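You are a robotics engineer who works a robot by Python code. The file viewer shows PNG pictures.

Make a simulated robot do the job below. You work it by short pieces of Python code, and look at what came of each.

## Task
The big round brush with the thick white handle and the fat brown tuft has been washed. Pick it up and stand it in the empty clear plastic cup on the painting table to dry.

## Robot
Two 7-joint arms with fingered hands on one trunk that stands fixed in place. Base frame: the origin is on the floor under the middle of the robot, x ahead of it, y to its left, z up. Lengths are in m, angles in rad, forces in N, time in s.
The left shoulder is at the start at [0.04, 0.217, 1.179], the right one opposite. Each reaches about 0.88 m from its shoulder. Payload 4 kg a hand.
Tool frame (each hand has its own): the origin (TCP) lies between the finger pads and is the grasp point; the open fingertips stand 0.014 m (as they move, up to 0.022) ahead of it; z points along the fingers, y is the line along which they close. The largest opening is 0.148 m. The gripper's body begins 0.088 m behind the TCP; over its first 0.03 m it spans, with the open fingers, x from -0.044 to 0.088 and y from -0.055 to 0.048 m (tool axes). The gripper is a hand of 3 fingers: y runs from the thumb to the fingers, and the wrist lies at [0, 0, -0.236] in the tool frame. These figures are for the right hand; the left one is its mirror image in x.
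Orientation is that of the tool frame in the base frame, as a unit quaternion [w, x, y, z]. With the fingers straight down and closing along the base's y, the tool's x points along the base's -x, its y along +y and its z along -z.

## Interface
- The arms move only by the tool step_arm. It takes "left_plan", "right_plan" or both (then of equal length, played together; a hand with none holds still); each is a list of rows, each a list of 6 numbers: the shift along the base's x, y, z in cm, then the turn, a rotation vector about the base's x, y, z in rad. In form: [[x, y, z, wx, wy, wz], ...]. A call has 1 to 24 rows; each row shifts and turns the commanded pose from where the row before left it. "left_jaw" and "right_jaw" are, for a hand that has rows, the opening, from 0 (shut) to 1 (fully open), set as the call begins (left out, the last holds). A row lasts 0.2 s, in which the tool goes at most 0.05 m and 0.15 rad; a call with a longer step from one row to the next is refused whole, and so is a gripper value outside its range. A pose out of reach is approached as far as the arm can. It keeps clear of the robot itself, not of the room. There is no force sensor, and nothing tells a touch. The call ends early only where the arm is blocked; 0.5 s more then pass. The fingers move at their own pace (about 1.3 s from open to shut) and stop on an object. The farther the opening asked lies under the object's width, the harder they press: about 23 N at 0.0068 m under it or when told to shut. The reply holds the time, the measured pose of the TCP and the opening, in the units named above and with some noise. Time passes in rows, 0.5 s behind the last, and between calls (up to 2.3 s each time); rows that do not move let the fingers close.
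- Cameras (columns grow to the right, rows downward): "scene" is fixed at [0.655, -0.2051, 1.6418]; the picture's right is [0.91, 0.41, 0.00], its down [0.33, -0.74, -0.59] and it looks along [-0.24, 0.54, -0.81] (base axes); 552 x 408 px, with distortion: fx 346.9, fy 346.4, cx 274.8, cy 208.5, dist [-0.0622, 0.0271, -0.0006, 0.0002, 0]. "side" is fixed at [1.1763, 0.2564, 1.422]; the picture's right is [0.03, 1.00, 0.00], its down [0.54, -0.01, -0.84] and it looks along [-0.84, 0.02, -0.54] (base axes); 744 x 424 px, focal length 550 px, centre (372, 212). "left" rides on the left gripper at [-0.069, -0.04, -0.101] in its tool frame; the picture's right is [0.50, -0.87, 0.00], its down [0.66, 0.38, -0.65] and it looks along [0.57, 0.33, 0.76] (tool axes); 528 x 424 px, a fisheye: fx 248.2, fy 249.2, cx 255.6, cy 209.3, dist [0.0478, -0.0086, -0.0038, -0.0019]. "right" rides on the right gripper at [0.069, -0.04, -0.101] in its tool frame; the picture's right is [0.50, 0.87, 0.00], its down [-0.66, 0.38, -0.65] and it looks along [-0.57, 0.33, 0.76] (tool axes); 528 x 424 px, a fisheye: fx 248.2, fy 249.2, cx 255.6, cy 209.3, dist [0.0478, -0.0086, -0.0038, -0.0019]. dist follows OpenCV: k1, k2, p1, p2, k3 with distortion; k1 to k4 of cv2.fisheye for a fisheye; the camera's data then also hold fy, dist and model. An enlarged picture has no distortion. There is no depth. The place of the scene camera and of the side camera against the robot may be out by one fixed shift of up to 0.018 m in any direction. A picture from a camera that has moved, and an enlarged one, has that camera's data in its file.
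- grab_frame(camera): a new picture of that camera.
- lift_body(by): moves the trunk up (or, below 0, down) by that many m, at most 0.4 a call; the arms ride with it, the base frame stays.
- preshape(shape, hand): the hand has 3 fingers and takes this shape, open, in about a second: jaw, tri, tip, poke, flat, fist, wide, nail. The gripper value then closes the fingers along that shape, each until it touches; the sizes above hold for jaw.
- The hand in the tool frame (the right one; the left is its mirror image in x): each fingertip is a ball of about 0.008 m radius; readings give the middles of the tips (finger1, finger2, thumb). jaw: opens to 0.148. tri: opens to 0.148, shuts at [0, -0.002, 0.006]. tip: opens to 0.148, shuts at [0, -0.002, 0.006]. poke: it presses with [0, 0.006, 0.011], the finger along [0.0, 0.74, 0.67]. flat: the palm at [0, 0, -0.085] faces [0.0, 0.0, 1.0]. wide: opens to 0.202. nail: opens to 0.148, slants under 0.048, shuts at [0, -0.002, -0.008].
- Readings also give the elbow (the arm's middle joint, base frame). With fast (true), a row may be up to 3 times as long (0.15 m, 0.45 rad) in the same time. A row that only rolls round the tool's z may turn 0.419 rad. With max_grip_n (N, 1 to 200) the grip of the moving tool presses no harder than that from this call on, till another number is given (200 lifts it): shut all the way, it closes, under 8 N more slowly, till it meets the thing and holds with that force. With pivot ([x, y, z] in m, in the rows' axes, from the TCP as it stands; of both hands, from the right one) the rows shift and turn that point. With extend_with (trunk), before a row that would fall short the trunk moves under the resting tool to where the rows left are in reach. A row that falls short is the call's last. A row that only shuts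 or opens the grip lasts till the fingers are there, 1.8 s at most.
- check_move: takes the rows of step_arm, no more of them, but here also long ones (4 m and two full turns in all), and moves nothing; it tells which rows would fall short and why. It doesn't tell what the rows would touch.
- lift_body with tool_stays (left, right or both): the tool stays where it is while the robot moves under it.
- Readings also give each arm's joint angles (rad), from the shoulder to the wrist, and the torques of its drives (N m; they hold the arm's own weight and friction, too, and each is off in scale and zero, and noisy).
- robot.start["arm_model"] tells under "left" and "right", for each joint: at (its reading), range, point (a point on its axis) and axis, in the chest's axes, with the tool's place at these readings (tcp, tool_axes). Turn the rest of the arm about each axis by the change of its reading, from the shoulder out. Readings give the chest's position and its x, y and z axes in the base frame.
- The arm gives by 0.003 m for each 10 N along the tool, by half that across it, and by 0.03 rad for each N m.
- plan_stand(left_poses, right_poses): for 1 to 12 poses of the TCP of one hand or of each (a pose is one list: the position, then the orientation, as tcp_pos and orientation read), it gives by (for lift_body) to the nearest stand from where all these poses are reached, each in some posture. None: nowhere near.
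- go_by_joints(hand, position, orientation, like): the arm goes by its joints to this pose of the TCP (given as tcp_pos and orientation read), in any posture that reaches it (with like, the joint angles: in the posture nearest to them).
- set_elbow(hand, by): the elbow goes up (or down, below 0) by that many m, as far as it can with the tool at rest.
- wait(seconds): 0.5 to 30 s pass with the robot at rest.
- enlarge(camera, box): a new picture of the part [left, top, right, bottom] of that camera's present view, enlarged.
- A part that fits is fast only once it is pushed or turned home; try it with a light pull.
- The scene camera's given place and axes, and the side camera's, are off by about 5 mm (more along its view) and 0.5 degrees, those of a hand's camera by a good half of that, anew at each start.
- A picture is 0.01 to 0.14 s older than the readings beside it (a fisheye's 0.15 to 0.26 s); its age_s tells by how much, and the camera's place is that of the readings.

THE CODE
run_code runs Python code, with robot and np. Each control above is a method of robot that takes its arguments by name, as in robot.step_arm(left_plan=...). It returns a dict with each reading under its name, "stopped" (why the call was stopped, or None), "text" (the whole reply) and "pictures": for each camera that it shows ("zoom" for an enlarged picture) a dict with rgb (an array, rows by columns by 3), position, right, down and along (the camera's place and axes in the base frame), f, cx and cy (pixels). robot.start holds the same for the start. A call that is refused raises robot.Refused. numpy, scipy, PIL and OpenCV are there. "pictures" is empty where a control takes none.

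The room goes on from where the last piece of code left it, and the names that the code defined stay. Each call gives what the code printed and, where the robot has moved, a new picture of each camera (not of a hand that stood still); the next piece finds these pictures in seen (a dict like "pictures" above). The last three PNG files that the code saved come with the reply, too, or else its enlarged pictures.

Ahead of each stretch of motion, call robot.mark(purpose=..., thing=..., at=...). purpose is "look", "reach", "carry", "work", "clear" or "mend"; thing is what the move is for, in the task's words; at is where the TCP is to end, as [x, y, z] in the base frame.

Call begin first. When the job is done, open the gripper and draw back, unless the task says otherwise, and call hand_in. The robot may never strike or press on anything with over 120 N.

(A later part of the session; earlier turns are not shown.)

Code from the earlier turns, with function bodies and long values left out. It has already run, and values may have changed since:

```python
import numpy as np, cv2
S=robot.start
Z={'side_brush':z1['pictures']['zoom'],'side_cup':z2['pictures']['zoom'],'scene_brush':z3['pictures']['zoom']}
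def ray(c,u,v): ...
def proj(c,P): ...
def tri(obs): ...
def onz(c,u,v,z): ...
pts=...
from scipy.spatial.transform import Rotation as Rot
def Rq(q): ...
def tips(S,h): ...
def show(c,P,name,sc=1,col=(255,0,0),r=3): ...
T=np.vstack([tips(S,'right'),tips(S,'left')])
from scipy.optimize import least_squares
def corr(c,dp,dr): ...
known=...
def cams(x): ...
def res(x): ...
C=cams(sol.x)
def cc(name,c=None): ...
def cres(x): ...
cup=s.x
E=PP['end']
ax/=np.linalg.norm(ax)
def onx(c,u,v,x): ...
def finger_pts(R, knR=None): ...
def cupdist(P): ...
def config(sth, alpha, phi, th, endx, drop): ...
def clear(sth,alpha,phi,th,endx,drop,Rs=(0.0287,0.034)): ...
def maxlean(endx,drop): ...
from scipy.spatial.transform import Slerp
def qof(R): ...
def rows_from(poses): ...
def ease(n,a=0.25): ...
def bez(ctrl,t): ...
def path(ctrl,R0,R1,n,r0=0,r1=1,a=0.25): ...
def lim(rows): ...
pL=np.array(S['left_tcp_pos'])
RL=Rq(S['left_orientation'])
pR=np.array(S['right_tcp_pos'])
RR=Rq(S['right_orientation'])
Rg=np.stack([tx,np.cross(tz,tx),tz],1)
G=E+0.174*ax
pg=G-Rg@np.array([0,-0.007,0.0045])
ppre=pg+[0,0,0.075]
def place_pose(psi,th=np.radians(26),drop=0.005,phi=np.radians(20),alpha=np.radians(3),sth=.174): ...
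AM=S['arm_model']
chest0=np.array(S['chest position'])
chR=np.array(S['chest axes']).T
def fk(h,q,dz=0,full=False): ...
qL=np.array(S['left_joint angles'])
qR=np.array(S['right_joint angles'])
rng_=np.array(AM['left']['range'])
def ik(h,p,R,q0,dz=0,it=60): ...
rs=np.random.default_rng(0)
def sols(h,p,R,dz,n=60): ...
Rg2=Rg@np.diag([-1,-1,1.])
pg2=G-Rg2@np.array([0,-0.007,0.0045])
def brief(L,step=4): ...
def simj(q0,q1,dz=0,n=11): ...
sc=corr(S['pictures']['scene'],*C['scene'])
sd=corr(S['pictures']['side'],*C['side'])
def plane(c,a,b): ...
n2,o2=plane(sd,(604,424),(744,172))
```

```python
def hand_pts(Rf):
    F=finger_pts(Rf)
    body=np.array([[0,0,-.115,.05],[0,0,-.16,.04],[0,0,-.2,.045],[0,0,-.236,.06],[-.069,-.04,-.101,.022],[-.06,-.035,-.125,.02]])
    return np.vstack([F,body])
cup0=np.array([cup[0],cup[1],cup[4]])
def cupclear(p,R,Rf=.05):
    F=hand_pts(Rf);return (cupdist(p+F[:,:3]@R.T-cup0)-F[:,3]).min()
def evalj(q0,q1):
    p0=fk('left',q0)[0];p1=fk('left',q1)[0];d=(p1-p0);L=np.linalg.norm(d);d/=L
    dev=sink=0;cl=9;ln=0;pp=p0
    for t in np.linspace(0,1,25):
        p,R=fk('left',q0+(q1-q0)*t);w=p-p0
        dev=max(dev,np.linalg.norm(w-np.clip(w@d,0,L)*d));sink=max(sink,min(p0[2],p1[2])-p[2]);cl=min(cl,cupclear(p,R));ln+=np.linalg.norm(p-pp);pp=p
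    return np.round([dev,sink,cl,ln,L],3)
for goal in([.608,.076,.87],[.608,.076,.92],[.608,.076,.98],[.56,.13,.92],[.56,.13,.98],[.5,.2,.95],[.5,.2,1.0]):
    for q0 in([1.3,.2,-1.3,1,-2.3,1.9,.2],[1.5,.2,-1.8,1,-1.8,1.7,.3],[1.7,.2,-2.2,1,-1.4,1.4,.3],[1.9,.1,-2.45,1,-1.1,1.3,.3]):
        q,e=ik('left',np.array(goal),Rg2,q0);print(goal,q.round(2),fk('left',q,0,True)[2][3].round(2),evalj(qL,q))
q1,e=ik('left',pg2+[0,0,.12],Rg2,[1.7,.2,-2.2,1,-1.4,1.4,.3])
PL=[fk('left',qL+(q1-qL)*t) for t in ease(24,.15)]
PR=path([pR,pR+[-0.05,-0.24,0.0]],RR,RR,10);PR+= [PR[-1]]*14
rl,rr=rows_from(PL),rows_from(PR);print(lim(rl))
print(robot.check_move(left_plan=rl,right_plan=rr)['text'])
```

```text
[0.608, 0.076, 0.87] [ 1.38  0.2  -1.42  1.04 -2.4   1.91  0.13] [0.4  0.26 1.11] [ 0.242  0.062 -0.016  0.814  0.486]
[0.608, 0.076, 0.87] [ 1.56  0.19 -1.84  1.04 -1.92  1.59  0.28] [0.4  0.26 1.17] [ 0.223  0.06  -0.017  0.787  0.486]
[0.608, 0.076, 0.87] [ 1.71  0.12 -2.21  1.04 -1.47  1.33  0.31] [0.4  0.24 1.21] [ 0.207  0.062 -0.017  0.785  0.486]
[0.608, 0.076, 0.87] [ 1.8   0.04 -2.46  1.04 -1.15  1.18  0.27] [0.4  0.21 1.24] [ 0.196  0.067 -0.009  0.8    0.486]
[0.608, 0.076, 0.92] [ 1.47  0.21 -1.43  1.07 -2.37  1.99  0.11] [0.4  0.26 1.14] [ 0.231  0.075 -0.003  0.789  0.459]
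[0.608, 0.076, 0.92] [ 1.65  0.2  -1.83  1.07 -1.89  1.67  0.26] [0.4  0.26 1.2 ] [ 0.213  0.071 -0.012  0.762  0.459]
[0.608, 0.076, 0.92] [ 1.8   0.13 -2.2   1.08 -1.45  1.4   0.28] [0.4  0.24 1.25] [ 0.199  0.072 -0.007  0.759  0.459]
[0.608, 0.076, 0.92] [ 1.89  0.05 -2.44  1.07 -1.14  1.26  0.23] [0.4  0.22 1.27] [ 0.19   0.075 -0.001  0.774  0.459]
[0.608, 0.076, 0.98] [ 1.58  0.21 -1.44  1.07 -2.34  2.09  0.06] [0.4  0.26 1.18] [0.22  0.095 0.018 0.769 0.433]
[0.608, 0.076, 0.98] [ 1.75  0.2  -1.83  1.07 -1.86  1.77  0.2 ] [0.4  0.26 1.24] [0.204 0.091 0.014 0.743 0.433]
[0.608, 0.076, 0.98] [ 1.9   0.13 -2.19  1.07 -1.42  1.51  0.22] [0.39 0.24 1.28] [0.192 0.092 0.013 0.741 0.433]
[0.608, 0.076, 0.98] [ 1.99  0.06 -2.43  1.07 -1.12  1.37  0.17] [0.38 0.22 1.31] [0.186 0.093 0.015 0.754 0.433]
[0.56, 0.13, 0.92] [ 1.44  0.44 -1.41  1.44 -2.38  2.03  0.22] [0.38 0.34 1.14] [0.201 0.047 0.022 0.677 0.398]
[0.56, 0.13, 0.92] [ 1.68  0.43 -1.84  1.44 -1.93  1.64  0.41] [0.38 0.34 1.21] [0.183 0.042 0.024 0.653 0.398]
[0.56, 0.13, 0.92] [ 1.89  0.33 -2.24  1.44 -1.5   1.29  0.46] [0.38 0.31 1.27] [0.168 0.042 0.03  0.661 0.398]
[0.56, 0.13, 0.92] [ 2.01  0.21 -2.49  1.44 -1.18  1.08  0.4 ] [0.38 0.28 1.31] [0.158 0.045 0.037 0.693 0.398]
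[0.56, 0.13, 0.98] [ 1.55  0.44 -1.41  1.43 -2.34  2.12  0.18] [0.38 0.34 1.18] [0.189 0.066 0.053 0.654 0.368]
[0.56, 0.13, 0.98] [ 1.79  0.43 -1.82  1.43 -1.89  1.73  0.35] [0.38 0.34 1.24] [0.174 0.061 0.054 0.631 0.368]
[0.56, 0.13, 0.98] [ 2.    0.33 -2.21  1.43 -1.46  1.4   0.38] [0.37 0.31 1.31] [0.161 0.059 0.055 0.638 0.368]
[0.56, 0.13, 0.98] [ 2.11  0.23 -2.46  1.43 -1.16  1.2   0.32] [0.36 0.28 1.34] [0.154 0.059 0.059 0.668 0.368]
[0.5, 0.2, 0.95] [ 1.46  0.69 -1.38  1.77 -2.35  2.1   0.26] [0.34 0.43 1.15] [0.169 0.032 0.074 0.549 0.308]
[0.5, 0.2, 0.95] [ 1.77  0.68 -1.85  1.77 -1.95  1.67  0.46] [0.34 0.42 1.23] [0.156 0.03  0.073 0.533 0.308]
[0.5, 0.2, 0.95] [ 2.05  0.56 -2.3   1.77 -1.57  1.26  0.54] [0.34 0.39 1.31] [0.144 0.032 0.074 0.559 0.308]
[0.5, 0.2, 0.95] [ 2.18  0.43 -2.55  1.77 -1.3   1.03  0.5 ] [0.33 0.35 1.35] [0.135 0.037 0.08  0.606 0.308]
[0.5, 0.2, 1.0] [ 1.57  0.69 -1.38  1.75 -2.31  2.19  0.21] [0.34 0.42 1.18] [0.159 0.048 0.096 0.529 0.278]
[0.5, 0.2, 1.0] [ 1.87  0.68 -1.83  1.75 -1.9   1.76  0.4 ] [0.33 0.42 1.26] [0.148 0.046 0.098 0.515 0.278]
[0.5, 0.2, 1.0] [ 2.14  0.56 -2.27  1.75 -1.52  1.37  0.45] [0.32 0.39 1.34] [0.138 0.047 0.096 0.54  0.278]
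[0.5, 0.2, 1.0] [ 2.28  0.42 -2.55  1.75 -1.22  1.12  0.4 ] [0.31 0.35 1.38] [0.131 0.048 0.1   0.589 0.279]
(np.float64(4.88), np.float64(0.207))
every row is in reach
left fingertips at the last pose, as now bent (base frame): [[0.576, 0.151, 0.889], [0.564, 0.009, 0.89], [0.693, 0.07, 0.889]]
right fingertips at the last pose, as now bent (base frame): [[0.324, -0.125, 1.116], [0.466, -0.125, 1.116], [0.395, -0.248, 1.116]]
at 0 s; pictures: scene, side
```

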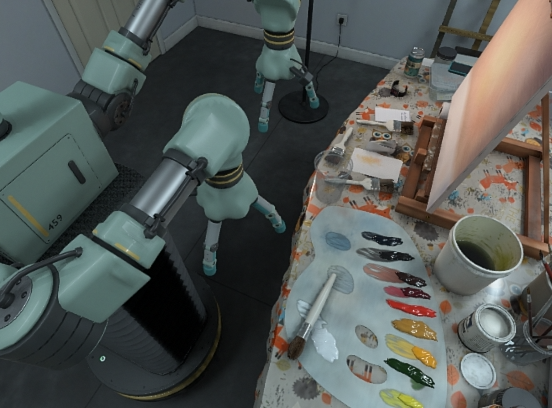

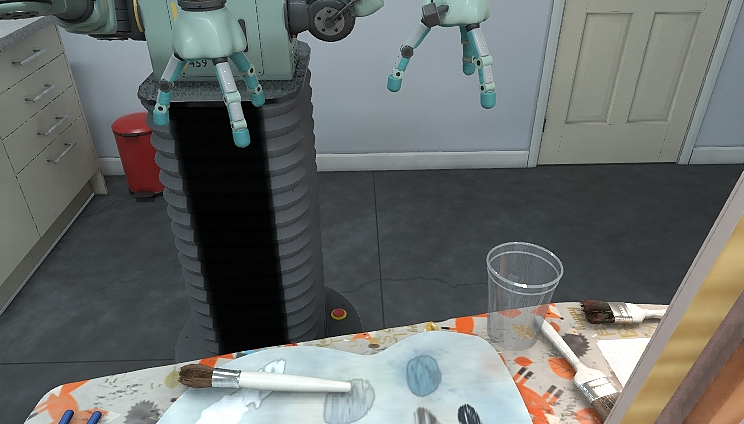

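```python
import time
from scipy.interpolate import CubicSpline
ppre=pg2+[0,0,0.08]
def wpath(via,tilt,n=24,goal=ppre,R1=Rg2):
    w0=pL-0.236*RL[:,2];w1=goal-0.236*R1[:,2];via=np.array(via)
    w2=np.array([0.585,0.16,w1[2]+0.05])
    K=np.array([w0,via,w2,w1]);d=np.r_[0,np.cumsum(np.linalg.norm(np.diff(K,axis=0),axis=1)**.75)];d/=d[-1]
    cs=CubicSpline(d,K,bc_type='natural');sl=Slerp([0,1],Rot.from_matrix([RL,R1]))
    tt=np.linspace(0,1,200);out=[]
    for t in tt:
        b=np.sin(np.pi*min(t/0.93,1))**1.3 if t<0.93 else 0
        R=Rot.from_rotvec([-tilt*b,0,0]).as_matrix()@sl(min(t/.93,1)).as_matrix()
        out.append((cs(t)+0.236*R[:,2],R))
    r=np.array(rows_from(out));c=np.r_[0,np.cumsum(np.maximum(np.linalg.norm(r[:,:3],axis=1)/5,np.linalg.norm(r[:,3:],axis=1)/.15))]
    ts=np.interp(ease(n,.1)*c[-1],c,tt);s2=Slerp(tt,Rot.from_matrix([o[1] for o in out]));Q=np.array([o[0] for o in out])
    return [(np.array([np.interp(t,tt,Q[:,i]) for i in range(3)]),s2(min(t,1)).as_matrix()) for t in ts]
PR=path([pR,pR+[-0.05,-0.24,0.0]],RR,RR,10);PR+= [PR[-1]]*14;rr=rows_from(PR)
t0=time.time();RES=[]
for via in([.38,.42,1.2],[.34,.42,1.2],[.30,.42,1.2],[.34,.48,1.2],[.30,.48,1.2],[.34,.48,1.27],[.34,.54,1.2],[.38,.50,1.17],[.30,.48,1.27],[.34,.42,1.15]):
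    for tilt in(0,.4):
        P=wpath(via,tilt);rl=rows_from(P);t=robot.check_move(left_plan=rl,right_plan=rr)['text'].split('\n')[0]
        print(via,tilt,lim(rl),'len %.2f'%(np.linalg.norm(np.array(rl)[:,:3],axis=1).sum()/100),'cup %.3f'%min(cupclear(p,R,.06) for p,R in P),t[:150])
print(time.time()-t0)
```

```text
[0.38, 0.42, 1.2] 0 (np.float64(2.95), np.float64(0.088)) len 0.63 cup 0.057 left hand would fall short: row 17, 18, 19, 20, 21, 22, 23, 24 (row 17: joint 1, 2 at its end (1 is at the shoulder); short by 0.033 m and 0.07 rad; a
[0.38, 0.42, 1.2] 0.4 (np.float64(3.0), np.float64(0.09)) len 0.58 cup 0.115 left hand would fall short: row 16, 17, 18, 19, 20, 21, 22, 23, 24 (row 16: joint 1, 2 at its end (1 is at the shoulder); short by 0.006 m and 0.017 r
[0.34, 0.42, 1.2] 0 (np.float64(3.1), np.float64(0.093)) len 0.66 cup 0.080 left hand would fall short: row 17, 18, 19, 20, 21, 22, 23, 24 (row 17: joint 1, 2 at its end (1 is at the shoulder); short by 0.022 m and 0.035 rad; 
[0.34, 0.42, 1.2] 0.4 (np.float64(3.11), np.float64(0.093)) len 0.61 cup 0.139 left hand would fall short: row 17, 18, 19, 20, 21, 22, 23, 24 (row 17: joint 1, 2 at its end (1 is at the shoulder); short by 0.022 m and 0.052 rad; 
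[0.3, 0.42, 1.2] 0 (np.float64(3.3), np.float64(0.099)) len 0.71 cup 0.101 left hand would fall short: row 17, 18, 19, 20, 21, 22, 23, 24 (row 17: joint 1, 2 at its end (1 is at the shoulder); short by 0.009 m and 0.017 rad; 
[0.3, 0.42, 1.2] 0.4 (np.float64(3.27), np.float64(0.098)) len 0.66 cup 0.163 every row is in reach
[0.34, 0.48, 1.2] 0 (np.float64(3.38), np.float64(0.101)) len 0.72 cup 0.048 left hand would fall short: row 17, 18, 19, 20, 21, 22, 23, 24 (row 17: joint 1, 2 at its end (1 is at the shoulder); short by 0.008 m and 0.017 rad; 
[0.34, 0.48, 1.2] 0.4 (np.float64(3.24), np.float64(0.097)) len 0.64 cup 0.102 left hand would fall short: row 17, 18, 19, 20, 21, 22, 23, 24 (row 17: joint 1, 2 at its end (1 is at the shoulder); short by 0.003 m and 0.0 rad; an
[0.3, 0.48, 1.2] 0 (np.float64(3.56), np.float64(0.107)) len 0.76 cup 0.070 every row is in reach
[0.3, 0.48, 1.2] 0.4 (np.float64(3.39), np.float64(0.102)) len 0.69 cup 0.127 every row is in reach
[0.34, 0.48, 1.27] 0 (np.float64(3.21), np.float64(0.096)) len 0.68 cup 0.072 left hand would fall short: row 17, 18, 19, 20, 21, 22, 23, 24 (row 17: joint 1, 2 at its end (1 is at the shoulder); short by 0.015 m and 0.017 rad; 
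[0.34, 0.48, 1.27] 0.4 (np.float64(3.2), np.float64(0.096)) len 0.61 cup 0.127 left hand would fall short: row 17, 18, 19, 20, 21, 22, 23, 24 (row 17: joint 1, 2 at its end (1 is at the shoulder); short by 0.009 m and 0.017 rad; 
[0.34, 0.54, 1.2] 0 (np.float64(3.74), np.float64(0.112)) len 0.80 cup 0.026 every row is in reach
[0.34, 0.54, 1.2] 0.4 (np.float64(3.45), np.float64(0.103)) len 0.70 cup 0.072 every row is in reach
[0.38, 0.5, 1.17] 0 (np.float64(3.47), np.float64(0.104)) len 0.74 cup 0.009 left hand would fall short: row 17, 18, 19, 20, 21, 22, 23, 24 (row 17: joint 1, 2 at its end (1 is at the shoulder); short by 0.009 m and 0.017 rad; 
[0.38, 0.5, 1.17] 0.4 (np.float64(3.24), np.float64(0.097)) len 0.65 cup 0.055 left hand would fall short: row 17, 18, 19, 20, 21, 22, 23, 24 (row 17: joint 1, 2 at its end (1 is at the shoulder); short by 0.005 m and 0.017 rad; 
[0.3, 0.48, 1.27] 0 (np.float64(3.4), np.float64(0.102)) len 0.72 cup 0.087 every row is in reach
[0.3, 0.48, 1.27] 0.4 (np.float64(3.34), np.float64(0.1)) len 0.65 cup 0.149 every row is in reach
[0.34, 0.42, 1.15] 0 (np.float64(3.3), np.float64(0.099)) len 0.71 cup 0.072 left hand would fall short: row 17, 18, 19, 20, 21, 22, 23, 24 (row 17: joint 1, 2 at its end (1 is at the shoulder); short by 0.015 m and 0.017 rad; 
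[0.34, 0.42, 1.15] 0.4 (np.float64(3.23), np.float64(0.097)) len 0.65 cup 0.125 left hand would fall short: row 17, 18, 19, 20, 21, 22, 23, 24 (row 17: joint 1, 2 at its end (1 is at the shoulder); short by 0.013 m and 0.035 rad; 
17.693146228790283
at 0 s; pictures: scene, side
```

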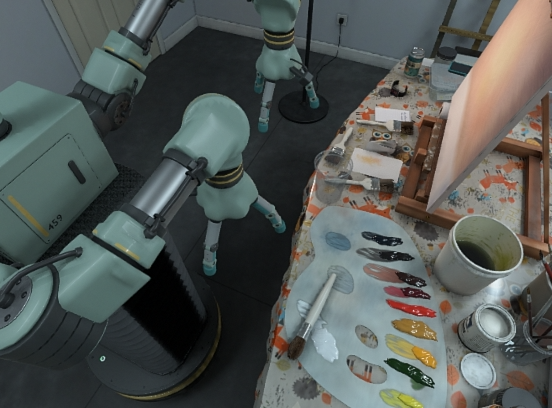

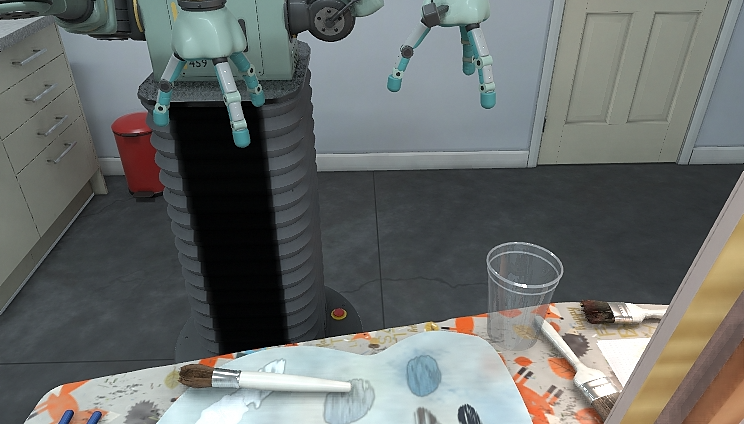

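```python
def place2(psi,th=np.radians(26),drop=0.005,phi=np.radians(-20),alpha=np.radians(3),sth=.174,endx=-0.032):
    R,p,E_,u=config(sth,alpha,phi,th,endx,drop);R=R@np.diag([-1,-1,1.]);p=E_+sth*u-R@np.array([0,-0.007,0.0045])
    Rz=Rot.from_euler('z',psi).as_matrix();return Rz@p+cup0,Rz@R
for phi in(0,-10,-20,-30):
    p,R=place2(-.7,phi=np.radians(phi));F=hand_pts(.033);d=cupdist(p+F[:,:3]@R.T-cup0)-F[:,3]
    print(phi,d[:54].reshape(3,-1).min(1).round(4),d[54:].round(3))
PLa=wpath([.30,.49,1.24],.45)
co=PLa[::2]+[(pg2,Rg2)]
for psi in(-60,-45,-30,-15):
    p,R=place2(np.radians(psi))
    up=p+[-0.03*np.cos(np.radians(psi)),-0.03*np.sin(np.radians(psi)),0.19]
    P=co+path([pg2,pg2+[0,0,.2],up+[0,-.2,0],up],Rg2,R,7,.1,1,a=.01)[1:]+[(p,R)]
    rl=rows_from(P);rr2=[[-5,-24,0,0,0,0]]+[[0]*6]*(len(rl)-1)
    print(psi,len(rl),p.round(3),R[:,2].round(2),robot.check_move(left_plan=rl,right_plan=rr2)['text'].split('\n')[0])
# distance between the two arms during the approach
def armpts(p,R,Rf): 
    F=hand_pts(Rf);return p+F[:,:3]@R.T,F[:,3]
for i in range(0,25,2):
    a,ra=armpts(*PLa[i],.06);pr,Rr=PR[i];F=hand_pts(.082)*[-1,1,1,1];b=pr+F[:,:3]@Rr.T
    print(i,PLa[i][0].round(2),pr.round(2),(np.linalg.norm(a[:,None]-b[None],axis=2)-ra[:,None]-F[None,:,3]).min().round(3))
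```

```text
0 [ 0.033  -0.0012  0.0074] [0.026 0.067 0.096 0.113 0.01  0.033]
-10 [0.0343 0.0034 0.0052] [0.025 0.067 0.096 0.114 0.012 0.034]
-20 [0.0358 0.0068 0.0037] [0.024 0.066 0.096 0.114 0.015 0.036]
-30 [0.0375 0.0078 0.0028] [0.022 0.066 0.096 0.114 0.02  0.039]
-60 21 [0.533 0.485 0.921] [ 0.11 -0.88 -0.46] left hand would fall short: row 20, 21 (row 20: joint 6 at its end (1 is at the shoulder); short by 0.04 m and 0.087 rad; no clear posture reaches the last pose from here; it does with the tool turned by [0.122, -0.227, 0.454] rad about the base axes; with extend_with the robot looks for a place from which the rows are in reach)
-45 21 [0.542 0.49  0.921] [ 0.34 -0.82 -0.46] every row is in reach
-30 21 [0.549 0.497 0.921] [ 0.54 -0.71 -0.46] every row is in reach
-15 21 [0.554 0.506 0.921] [ 0.7  -0.54 -0.46] every row is in reach
0 [0.39 0.41 1.14] [0.45 0.07 1.12] 0.212
2 [0.37 0.42 1.12] [0.44 0.05 1.12] 0.246
4 [0.33 0.43 1.07] [ 0.43 -0.01  1.12] 0.324
6 [0.3  0.42 1.03] [ 0.42 -0.08  1.12] 0.389
8 [0.31 0.39 1.  ] [ 0.4  -0.14  1.12] 0.429
10 [0.35 0.34 0.99] [ 0.4  -0.17  1.12] 0.418
12 [0.4  0.29 0.97] [ 0.4  -0.17  1.12] 0.376
14 [0.45 0.24 0.96] [ 0.4  -0.17  1.12] 0.343
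16 [0.5  0.2  0.95] [ 0.4  -0.17  1.12] 0.31
18 [0.55 0.16 0.93] [ 0.4  -0.17  1.12] 0.268
20 [0.59 0.13 0.9 ] [ 0.4  -0.17  1.12] 0.234
22 [0.61 0.1  0.87] [ 0.4  -0.17  1.12] 0.193
24 [0.61 0.08 0.86] [ 0.4  -0.17  1.12] 0.177
at 0 s; pictures: scene, side
```

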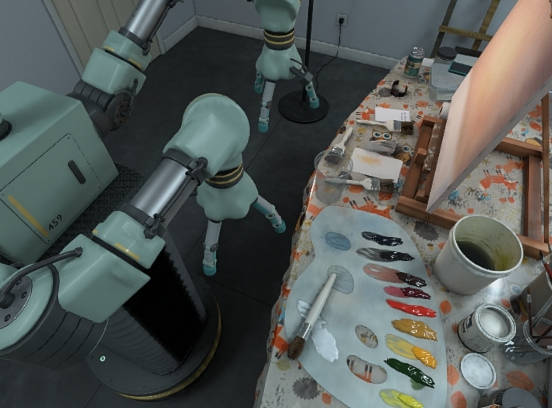

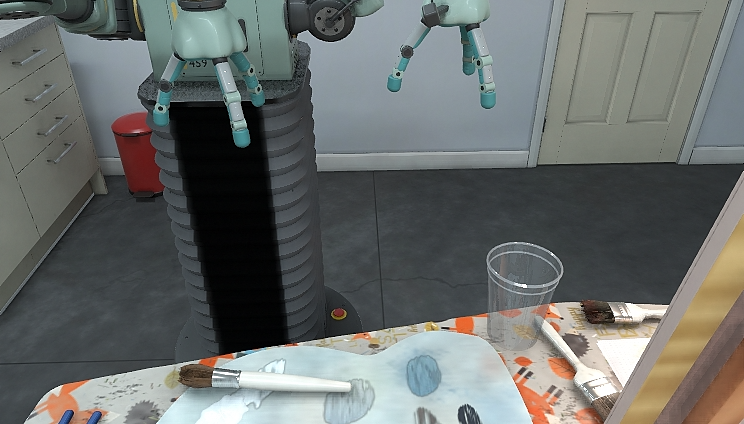

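```python
PR=path([pR,pR+[-0.03,-0.18,0.0]],RR,RR,10);PR+= [PR[-1]]*14
rl,rr=rows_from(PLa),rows_from(PR);print(lim(rl))
t=robot.check_move(left_plan=rl,right_plan=rr)['text'];print(t)
if t.startswith('every row'):
    robot.mark(purpose='reach',thing='big round brush',at=[float(v) for v in ppre])
    r=robot.step_arm(left_plan=rl,right_plan=rr,left_jaw=0.55);print(r['text'])
```

```text
(np.float64(3.41), np.float64(0.102))
every row is in reach
left fingertips at the last pose, as now bent (base frame): [[0.571, 0.147, 0.852], [0.56, 0.006, 0.852], [0.688, 0.066, 0.852]]
right fingertips at the last pose, as now bent (base frame): [[0.344, -0.065, 1.116], [0.486, -0.065, 1.116], [0.415, -0.188, 1.116]]
time: 6.2
left_tcp_pos: [0.6053, 0.0712, 0.8594]
left_orientation: [0.0, -0.678, 0.735, 0.001]
left_finger_gap: 0.0811
left_shape: jaw
left_fingertips: [[-0.0417, 0.0238, 0.0062], [0.0417, 0.0244, 0.0058], [0.0001, -0.0496, 0.0059]]
left_joint angles: [1.33, 0.201, -1.356, 1.073, -2.494, 1.95, 0.127]
left_joint torques: [31.0, 0.14, 3.86, 1.91, 0.07, 0.08, 0.02]
left_elbow: [0.3945, 0.2611, 1.0997]
right_tcp_pos: [0.415, -0.1049, 1.1203]
right_orientation: [0.0, 0.001, 1.0, -0.001]
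right_finger_gap: 0.1477
right_shape: jaw
right_fingertips: [[0.0709, 0.0402, 0.0053], [-0.0704, 0.0408, 0.0064], [0.0002, -0.0823, 0.0056]]
right_joint angles: [1.888, 0.508, -1.384, 1.911, -1.993, 2.241, 2.239]
right_joint torques: [24.52, 0.25, 5.84, -3.37, 0.23, 0.13, -0.01]
right_elbow: [0.3546, -0.368, 1.2872]
left joints allow a turn about the tool's z of: [3.316, -2.967]
right joints allow a turn about the tool's z of: [1.047, -5.236]
trunk travel left (down, up): [-0.35, 0.156]
chest position: [0.0069, -0.0004, 1.1778]
chest axes: [[1.0, 0.0, -0.0051], [0.0, 1.0, 0.0004], [0.0051, -0.0004, 1.0]]
at 6 s; pictures: scene, right, left, side
```

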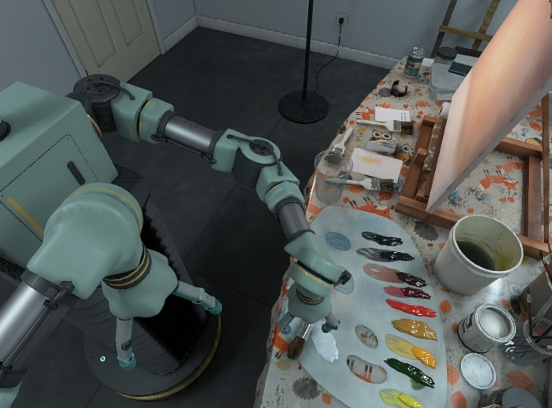

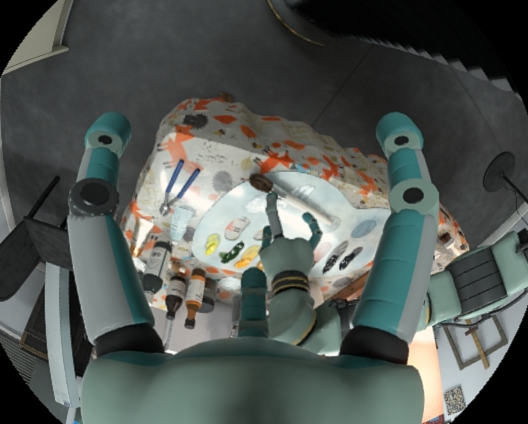

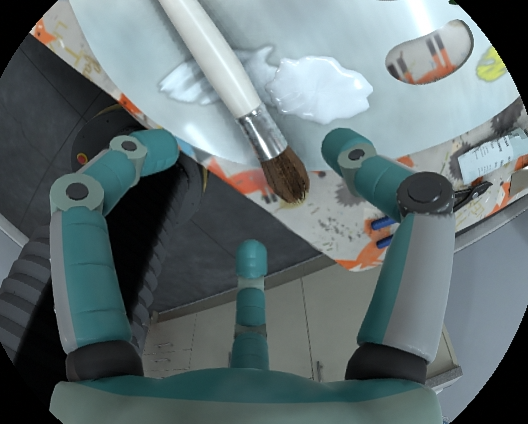

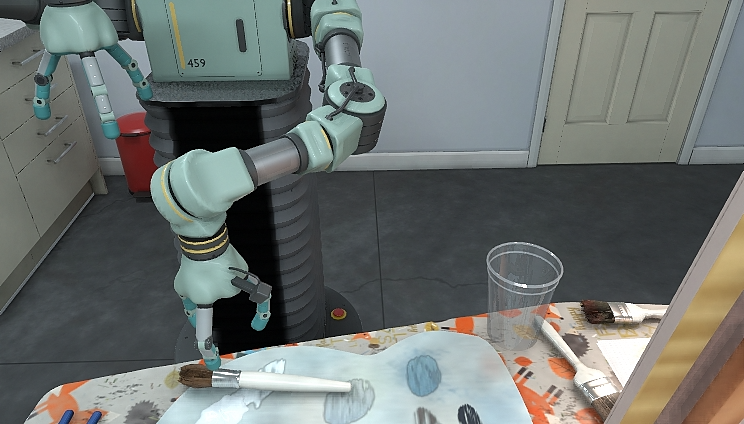

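```python
S1=r
Z['left_b1']=robot.enlarge(camera='left',box=[130,0,370,240])['pictures']['zoom']
Z['side_h1']=robot.enlarge(camera='side',box=[150,290,330,410])['pictures']['zoom']
Z['scene_h1']=robot.enlarge(camera='scene',box=[265,285,365,370])['pictures']['zoom']
T1=tips(S1,'left');print(T1.round(4),ppre)
ss=np.array([0,.05,.1,.128,.163,.202,.23,.257])
for k in['left_b1','side_h1','scene_h1']:
    show(cc(k),np.vstack([T1,E+ss[:,None]*ax]),k+'.png',sc=2)
g=robot.grab_frame(camera='left');print(g['text'])
```

```text
[[0.5849 0.1147 0.8533]
 [0.5776 0.0316 0.8536]
 [0.6547 0.0671 0.8534]] [0.60847178 0.07545969 0.8560344 ]
taken
at 6 s; pictures: left_b1.png, side_h1.png, scene_h1.png
```

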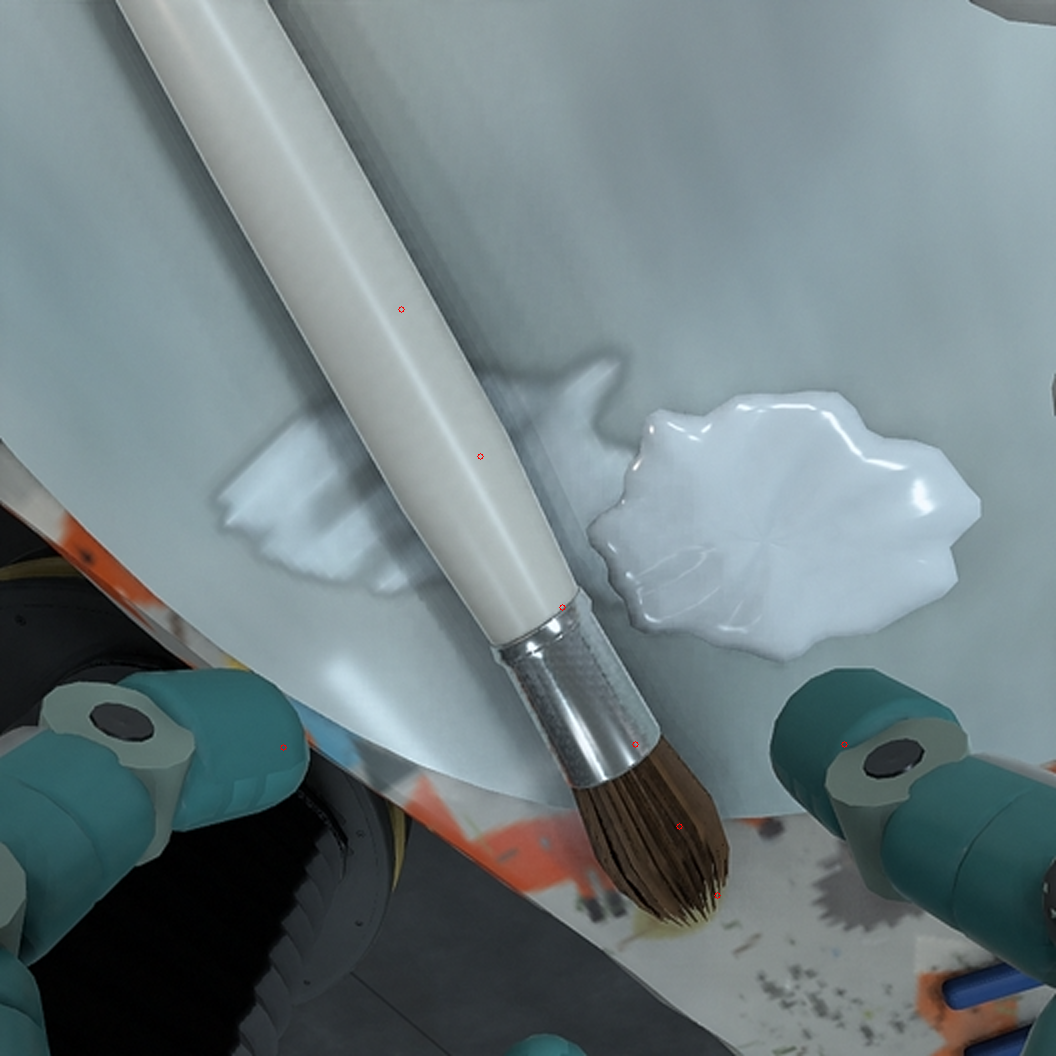

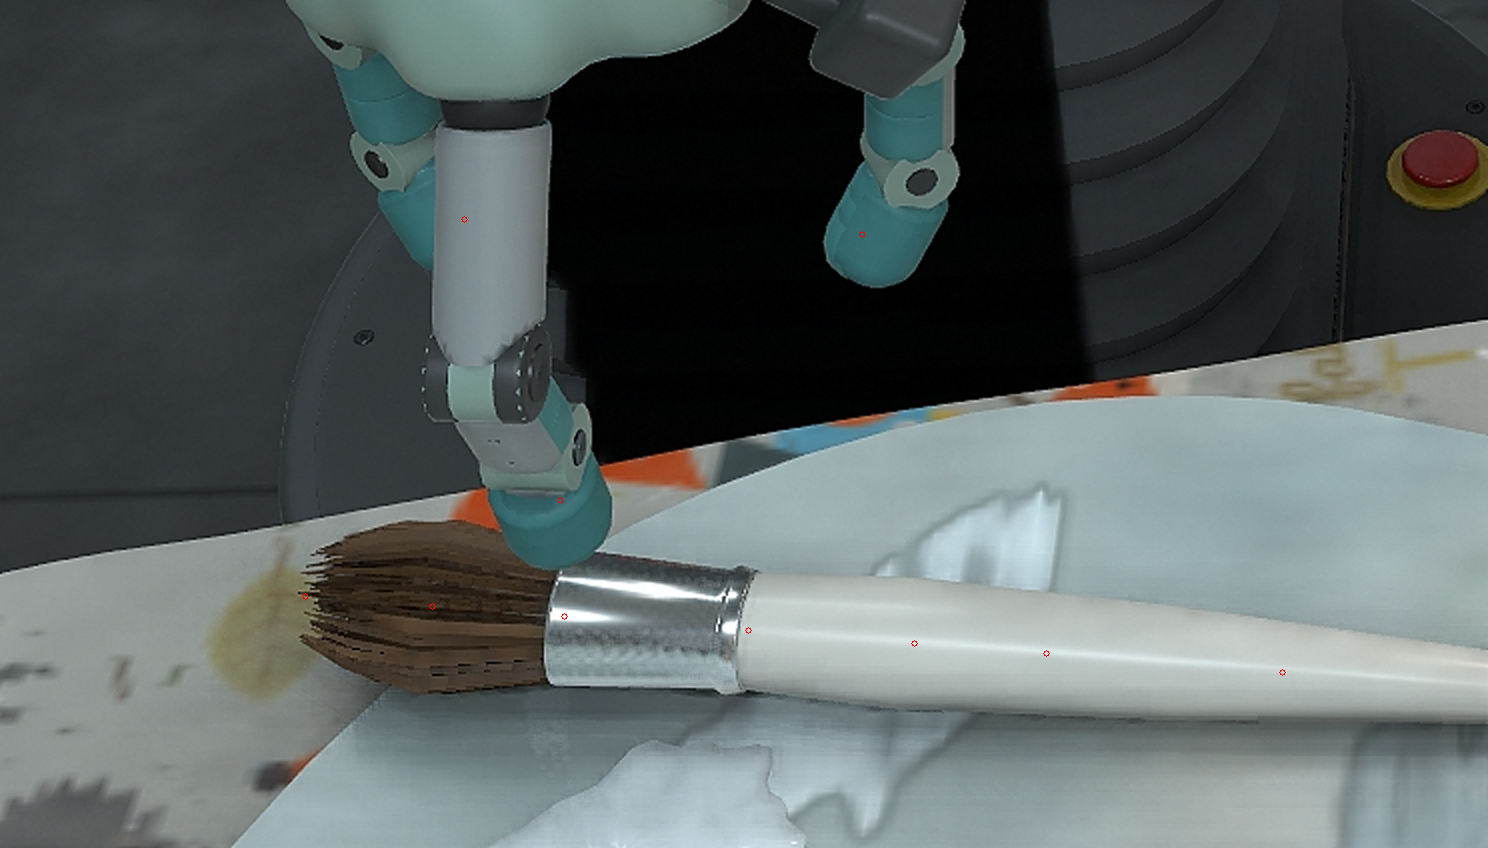

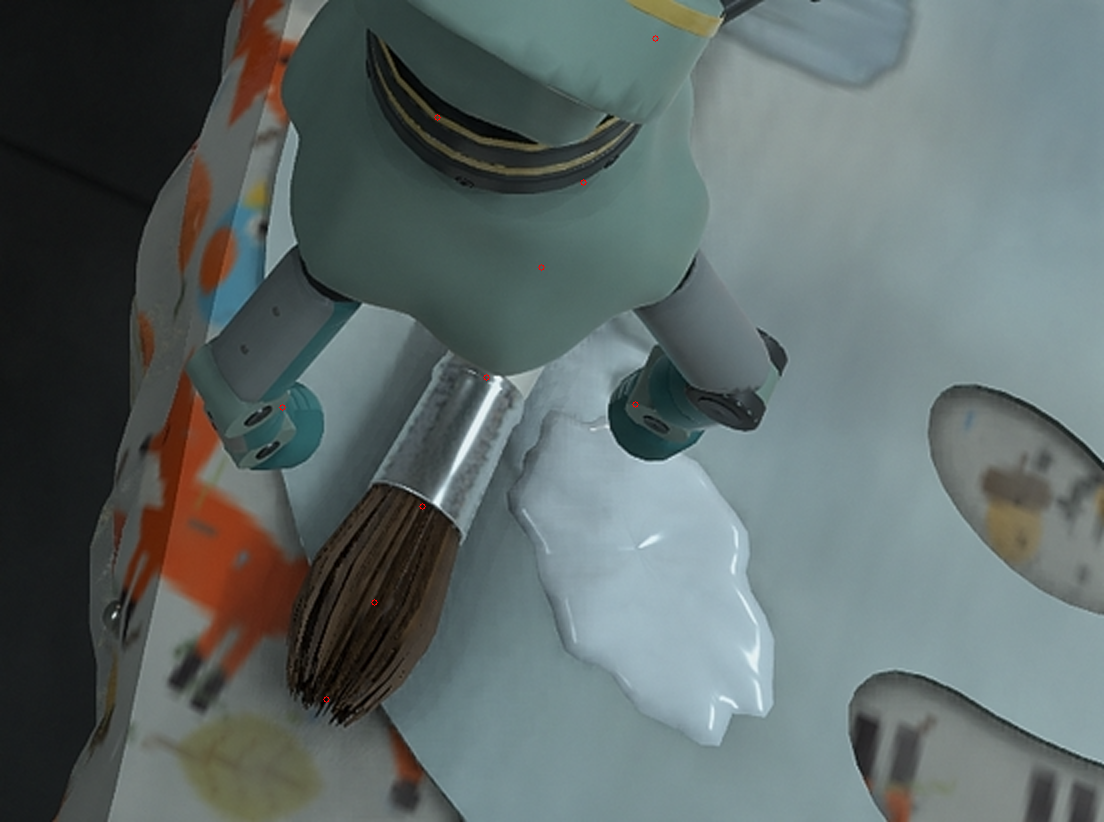

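```python
POSE={'left_cup':(pL,RL),'left_cup2':(pL,RL),'right_brush':(pR,RR),'left_b1':(np.array(S1['left_tcp_pos']),Rq(S1['left_orientation']))}
h2=lambda u,v:((u+.5)/2-.5,(v+.5)/2-.5)
pts2={k:list(v) for k,v in pts.items() if k not in('rim','base','tip')}
pts2['fer_h']=[('side_h1',*h2(748,632)),('scene_brush',238,232),('right_brush',221,250),('left_b1',*h2(538,617))]
pts2['fer_t']=[('side_h1',*h2(556,621)),('scene_h1',*h2(417,509)),('right_brush',166,217),('left_b1',*h2(617,760))]
pts2['wB']=[('left_b1',*h2(958,580)),('scene_h1',*h2(718,745)),('right_brush',106,322)]
pts2['wC']=[('left_b1',*h2(981,510)),('scene_h1',*h2(767,716))]
pts2['wE']=[('left_b1',*h2(590,530)),('scene_h1',*h2(510,497)),('side_h1',*h2(652,742))]
pts2['wD']=[('left_b1',*h2(655,410)),('scene_h1',*h2(547,412)),('side_h1',*h2(803,843))]
pts2['sm1']=[('left_b1',*h2(612,361)),('side_h1',*h2(868,833))]
pts2['sm2']=[('left_b1',*h2(226,526)),('side_h1',*h2(1045,489)),('scene_brush',205,162)]
pts2['wB']=pts2['wB'][:2]
pts2['dot']=[('side_cup2',*h2(957,573)),('scene_cup2',*h2(442,366)),('left_cup2',*h2(651,904))]
pts2['pap']=[('side_cup2',*h2(1185,736)),('scene_cup2',*h2(654,327)),('left_cup2',*h2(421,812))]
known2=[(a,T[i],u,v,'s') for a,i,u,v in known]+[('side_h1',T1[0],*h2(876,238),'c'),('side_h1',T1[2],*h2(556,512),'c'),('scene_h1',T1[1],*h2(280,424),'c'),('scene_h1',T1[2],*h2(654,415),'c'),
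 ('left_b1',T1[2],*h2(848,745),'c'),('left_b1',T1[0],*h2(230,745),'c')]
def cam2(x,name,c=None,pose=None):
    n=name.split('_')[0];dp,dr=cams(x)[n];c=Z[name] if c is None else c
    if n in('left','right'):
        R=(POSE[name] if pose is None else pose)[1];dp=R@dp;dr=R@dr
    return corr(c,dp,dr)
names2=list(pts2)
def res2(x,verbose=False):
    r=[x[:3]/0.012]
    for i in range(4):
        s=1 if i<2 else .6
        r.append(x[3+6*i:6+6*i]/(0.0035*s));r.append(x[6+6*i:9+6*i]/(0.006*s))
    P=x[27:].reshape(-1,3);cm={}
    def one(a,p,u,v,sig,lab):
        if a not in cm: cm[a]=cam2(x,a)
        c=cm[a];d=(p-c['position'])@c['along'];e=(proj(c,p)[0]-[u,v])/c['f']*d
        if verbose: print(lab,a,(e*1000).round(1))
        r.append(e/sig)
    for a,p,u,v,k in known2: one(a,p,u,v,0.0025 if k=='s' else .0018,'tip')
    for k,p in zip(names2,P):
        for a,u,v in pts2[k]: one(a,p,u,v,0.0008 if a=='left_b1' else 0.0012,k)
    return np.concatenate(r)
P0=np.array([tri([(Z[a],u,v) for a,u,v in pts2[k]])[0] for k in names2])
sol2=least_squares(res2,np.r_[np.zeros(27),P0.ravel()],loss='soft_l1');X=sol2.x
res2(X,True);print(cams(X));P2=dict(zip(names2,X[27:].reshape(-1,3)))
for k in names2: print(k,P2[k].round(4))
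print(proj(cam2(X,'left_b1'),T1)*2)
```

```text
tip side_rh [-4.  -0.9]
tip side_rh [-1.9  0.9]
tip side_rh [-1.   0.2]
tip side_lh [2.1 1. ]
tip side_lh [1.9 0.5]
tip side_lh [3.8 1.2]
tip scene_h [-2.8  1.7]
tip scene_h [-0.4  0.5]
tip scene_h [-0.6  0.1]
tip scene_h [ 1.6 -0.5]
tip scene_h [ 2.3 -0.3]
tip side_h1 [-3.3  1. ]
tip side_h1 [-0.  -0.5]
tip scene_h1 [ 1.6 -0.9]
tip scene_h1 [-2.7  0.7]
tip left_b1 [-2.   0.6]
tip left_b1 [2.6 1.1]
end side_brush [-1.1 -0. ]
end scene_brush [1.1 0. ]
end right_brush [ 1.2 -0.4]
fer_h side_h1 [-0.  -1.1]
fer_h scene_brush [-0.1  1.5]
fer_h right_brush [0.2 0.1]
fer_h left_b1 [-0.  -0.4]
fer_t side_h1 [ 0.9 -2.3]
fer_t scene_h1 [0.2 1.4]
fer_t right_brush [-2. -0.]
fer_t left_b1 [-0.2 -0.6]
fb_end side_cup [0.1 0.3]
fb_end scene_cup [-0.1 -0.8]
fb_end left_cup [ 0.5 -0.4]
wB left_b1 [ 0. -0.]
wB scene_h1 [-0.2 -0. ]
wC left_b1 [ 0.1 -0.1]
wC scene_h1 [-0.2 -0. ]
wE left_b1 [ 0.7 12.3]
wE scene_h1 [  0.  -11.7]
wE side_h1 [14.6  1.8]
wD left_b1 [-0.4  0.4]
wD scene_h1 [27.   0.2]
wD side_h1 [0.2 0.1]
sm1 left_b1 [-0. -0.]
sm1 side_h1 [-0.1  0. ]
sm2 left_b1 [ 0.3 -0.5]
sm2 side_h1 [-1.8  0.1]
sm2 scene_brush [-1.  -3.6]
dot side_cup2 [-0.8  0.5]
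dot scene_cup2 [-0.5 -0.2]
dot left_cup2 [-1.1  0.3]
pap side_cup2 [ 1.5 -1.1]
pap scene_cup2 [-0.3  1.5]
pap left_cup2 [ 0.  -0.3]
{'side': (array([-0.00023853,  0.00658673, -0.00194113]), array([-0.00191007,  0.00411729, -0.0078553 ])), 'scene': (array([-0.00090989,  0.00731558, -0.00301392]), array([0.00153755, 0.00472013, 0.0043734 ])), 'right': (array([ 1.54256200e-03, -8.63145565e-04, -4.10291181e-05]), array([ 0.00132542,  0.00193835, -0.0009808 ])), 'left': (array([ 0.00350088, -0.00049007,  0.00601817]), array([ 0.00108827, -0.00141988,  0.00222062]))}
end [0.627  0.2484 0.7617]
fer_h [0.6139 0.0861 0.7722]
fer_t [0.6102 0.0465 0.7748]
fb_end [0.4881 0.5698 0.7551]
wB [0.6993 0.0305 0.7558]
wC [0.7084 0.0424 0.7548]
wE [0.6255 0.0792 0.7476]
wD [0.6556 0.1021 0.7552]
sm1 [0.653  0.1146 0.7545]
sm2 [0.5632 0.1399 0.756 ]
dot [0.4831 0.6157 0.7497]
pap [0.5376 0.6582 0.7468]
[[ 247.17464737  752.45797995]
 [ 540.96884197 1076.38227959]
 [ 833.76676019  748.38046014]]
at 6 s; pictures: none, as the robot has not moved
```

```python
pts2.pop('wE');pts2['wD']=[pts2['wD'][0],pts2['wD'][2]];pts2['sm2']=pts2['sm2'][:2]
def vtips(S,h):
    F=np.array(S[h+'_fingertips']);n=F.copy();n[:,2]=0;n/=np.linalg.norm(n,axis=1)[:,None]
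    return np.array(S[h+'_tcp_pos'])+(F+0.0025*n)@Rq(S[h+'_orientation']).T
Tv=np.vstack([vtips(S,'right'),vtips(S,'left')]);Tv1=vtips(S1,'left')
known2=[(a,Tv[i],u,v,'s') for a,i,u,v in known]+[('side_h1',Tv1[0],*h2(876,238),'c'),('side_h1',Tv1[2],*h2(556,512),'c'),('scene_h1',Tv1[1],*h2(280,424),'c'),('scene_h1',Tv1[2],*h2(654,415),'c'),
 ('left_b1',Tv1[2],*h2(848,745),'c'),('left_b1',Tv1[0],*h2(230,745),'c')]
names2=list(pts2)
P0=np.array([tri([(Z[a],u,v) for a,u,v in pts2[k]])[0] for k in names2])
sol2=least_squares(res2,np.r_[np.zeros(27),P0.ravel()],loss='soft_l1');X=sol2.x
res2(X,True);print(cams(X));P2=dict(zip(names2,X[27:].reshape(-1,3)))
for k in names2: print(k,P2[k].round(4))
def cc(name,c=None,pose=None): return cam2(X,name,c,pose)
s=least_squares(cres,cup);print(s.x.round(4),np.abs(s.fun).max(),s.fun.std())
```

```text
tip side_rh [-2.6 -1.8]
tip side_rh [-0.9  1.7]
tip side_rh [-3.5  0.2]
tip side_lh [3.3 1.8]
tip side_lh [ 2.1 -0.1]
tip side_lh [1.  1.3]
tip scene_h [-0.4  0.6]
tip scene_h [-1.   1.3]
tip scene_h [1.2 0.4]
tip scene_h [ 0.1 -1. ]
tip scene_h [1.2 1.4]
tip side_h1 [-0.9 -0.3]
tip side_h1 [-0.6  1. ]
tip scene_h1 [-0.8 -1.6]
tip scene_h1 [-1.  -0.1]
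tip left_b1 [-0.7 -0. ]
tip left_b1 [1.1 0.5]
end side_brush [-1.6  0.3]
end scene_brush [ 0.6 -0.5]
end right_brush [ 0.7 -0.3]
fer_h side_h1 [ 0.1 -0.4]
fer_h scene_brush [-0.4  0.2]
fer_h right_brush [0.4 0. ]
fer_h left_b1 [ 0.3 -0.1]
fer_t side_h1 [ 0.6 -1.5]
fer_t scene_h1 [-0.1  0.4]
fer_t right_brush [-2.2 -0.2]
fer_t left_b1 [-0.  -0.6]
fb_end side_cup [-0.1  0.4]
fb_end scene_cup [ 0.1 -1. ]
fb_end left_cup [ 0.5 -0.2]
wB left_b1 [-0.1  0.1]
wB scene_h1 [0.4 0. ]
wC left_b1 [-0.1  0.1]
wC scene_h1 [0.5 0. ]
wD left_b1 [0.2 0.2]
wD side_h1 [0.8 0. ]
sm1 left_b1 [0.2 0.2]
sm1 side_h1 [ 0.6 -0. ]
sm2 left_b1 [-0.1 -0. ]
sm2 side_h1 [-0.1  0.1]
dot side_cup2 [-1.1  0.6]
dot scene_cup2 [-0.4 -0.3]
dot left_cup2 [-1.1  0.3]
pap side_cup2 [ 1.4 -1.1]
pap scene_cup2 [-0.2  1.3]
pap left_cup2 [ 0.1 -0.3]
{'side': (array([ 0.00089139,  0.00562336, -0.00150925]), array([-0.0013472 ,  0.00408026, -0.00923658])), 'scene': (array([-0.00027617,  0.00446354, -0.00052138]), array([0.00199611, 0.00425643, 0.00357014])), 'right': (array([ 1.59650605e-03, -1.02905625e-03,  8.79791296e-05]), array([ 0.00145397,  0.00208694, -0.00051933])), 'left': (array([ 0.00205531, -0.00151185,  0.00386541]), array([ 0.00053891, -0.0010325 ,  0.00175571]))}
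end [0.6276 0.248  0.761 ]
fer_h [0.6143 0.0861 0.7708]
fer_t [0.6106 0.0461 0.7734]
fb_end [0.4893 0.5701 0.7552]
wB [0.7013 0.0295 0.7535]
wC [0.7106 0.0416 0.7523]
wD [0.6572 0.1031 0.7564]
sm1 [0.6541 0.1155 0.7551]
sm2 [0.5614 0.1413 0.7532]
dot [0.4843 0.6161 0.7497]
pap [0.5391 0.6586 0.7471]
[0.517  0.5194 0.8992 0.055  0.7518 0.0409] 0.00288513531280242 0.001003304433813668
at 6 s; pictures: none, as the robot has not moved
```

```python
def cur(r): return np.array(r['left_tcp_pos']),Rq(r['left_orientation'])
def brief_r(r):
    print('t',r['time'],'stopped',r['stopped'],'tcp',r['left_tcp_pos'],r['left_orientation'],'gap',r['left_finger_gap']);print(r['left_fingertips'],r['left_joint angles'],r['left_elbow'])
E=P2['end'];ax=P2['fer_t']-E;ax/=np.linalg.norm(ax)
G=E+0.175*ax;G[0]-=0.0003;pg2=G-Rg2@np.array([0,-0.007,0.0045]);print(G,pg2,ax)
p,R=cur(S1)
rl=rows_from(path([p,pg2+[0,0,.04],pg2],R,R,6,a=.35));print(lim(rl))
robot.mark(purpose='reach',thing='big round brush',at=[float(v) for v in pg2])
r=robot.step_arm(left_plan=rl);brief_r(r)
err=pg2-cur(r)[0];print(err)
if np.abs(err).max()<0.002:
    r=robot.step_arm(left_plan=[[0]*6],left_jaw=0,max_grip_n=14);brief_r(r)
S2=r
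```

```text
[0.61265643 0.07393066 0.77165371] [0.60568081 0.07451429 0.77615371] [-0.08372672 -0.9946255   0.06090936]
(np.float64(2.13), np.float64(0.0))
t 7.8 stopped None tcp [0.607, 0.0764, 0.7748] [0.0, -0.678, 0.735, 0.001] gap 0.0811
[[-0.0417, 0.0238, 0.0062], [0.0417, 0.0244, 0.0058], [0.0001, -0.0496, 0.0059]] [1.211, 0.161, -1.391, 0.93, -2.466, 1.745, 0.141] [0.3841, 0.2471, 1.0559]
[-0.00131919 -0.00188571  0.00135371]
t 10.0 stopped None tcp [0.607, 0.0762, 0.7749] [0.0, -0.678, 0.735, 0.001] gap 0.0272
[[-0.0161, 0.0102, 0.0062], [0.017, 0.011, 0.0061], [-0.0004, -0.0266, 0.0074]] [1.211, 0.161, -1.391, 0.932, -2.466, 1.745, 0.141] [0.3841, 0.2471, 1.0559]
at 10 s; pictures: scene, left, side
```

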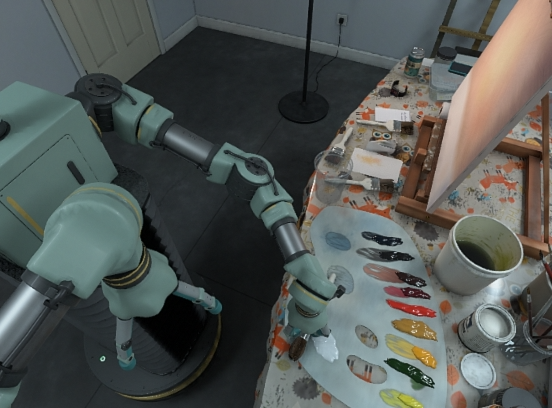

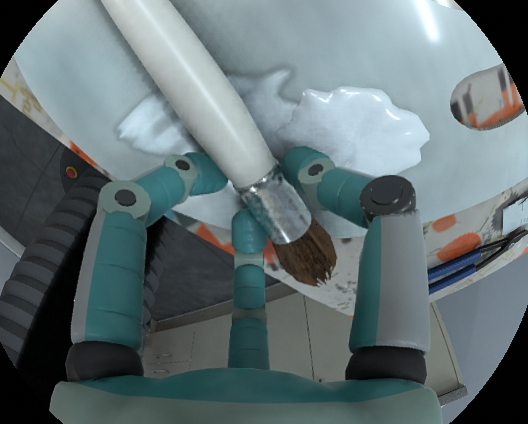

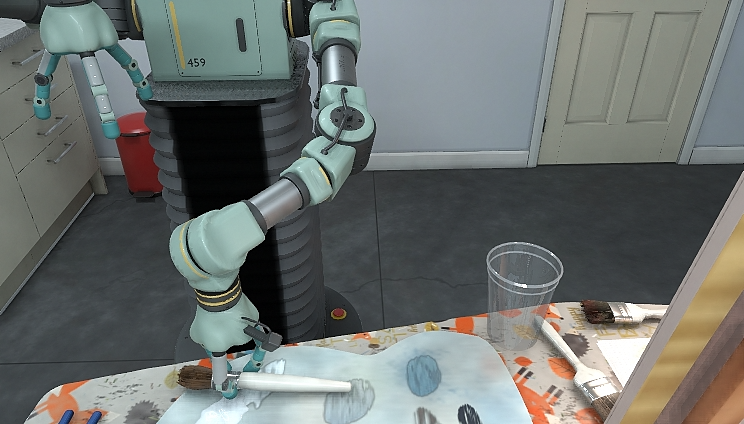

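```python
POSE['left_g']=cur(S2)
Z['left_g']=robot.enlarge(camera='left',box=[160,90,380,310])['pictures']['zoom']
Z['side_g']=robot.enlarge(camera='side',box=[165,320,365,424])['pictures']['zoom']
T2=tips(S2,'left');print(T2.round(4))
for k in['left_g','side_g']:
    show(cc(k),np.vstack([T2,E+ss[:,None]*ax]),k+'.png',sc=2)
```

```text
[[0.5981 0.0931 0.7687]
 [0.5947 0.0602 0.7688]
 [0.6335 0.0745 0.7675]]
at 10 s; pictures: left_g.png, side_g.png
```

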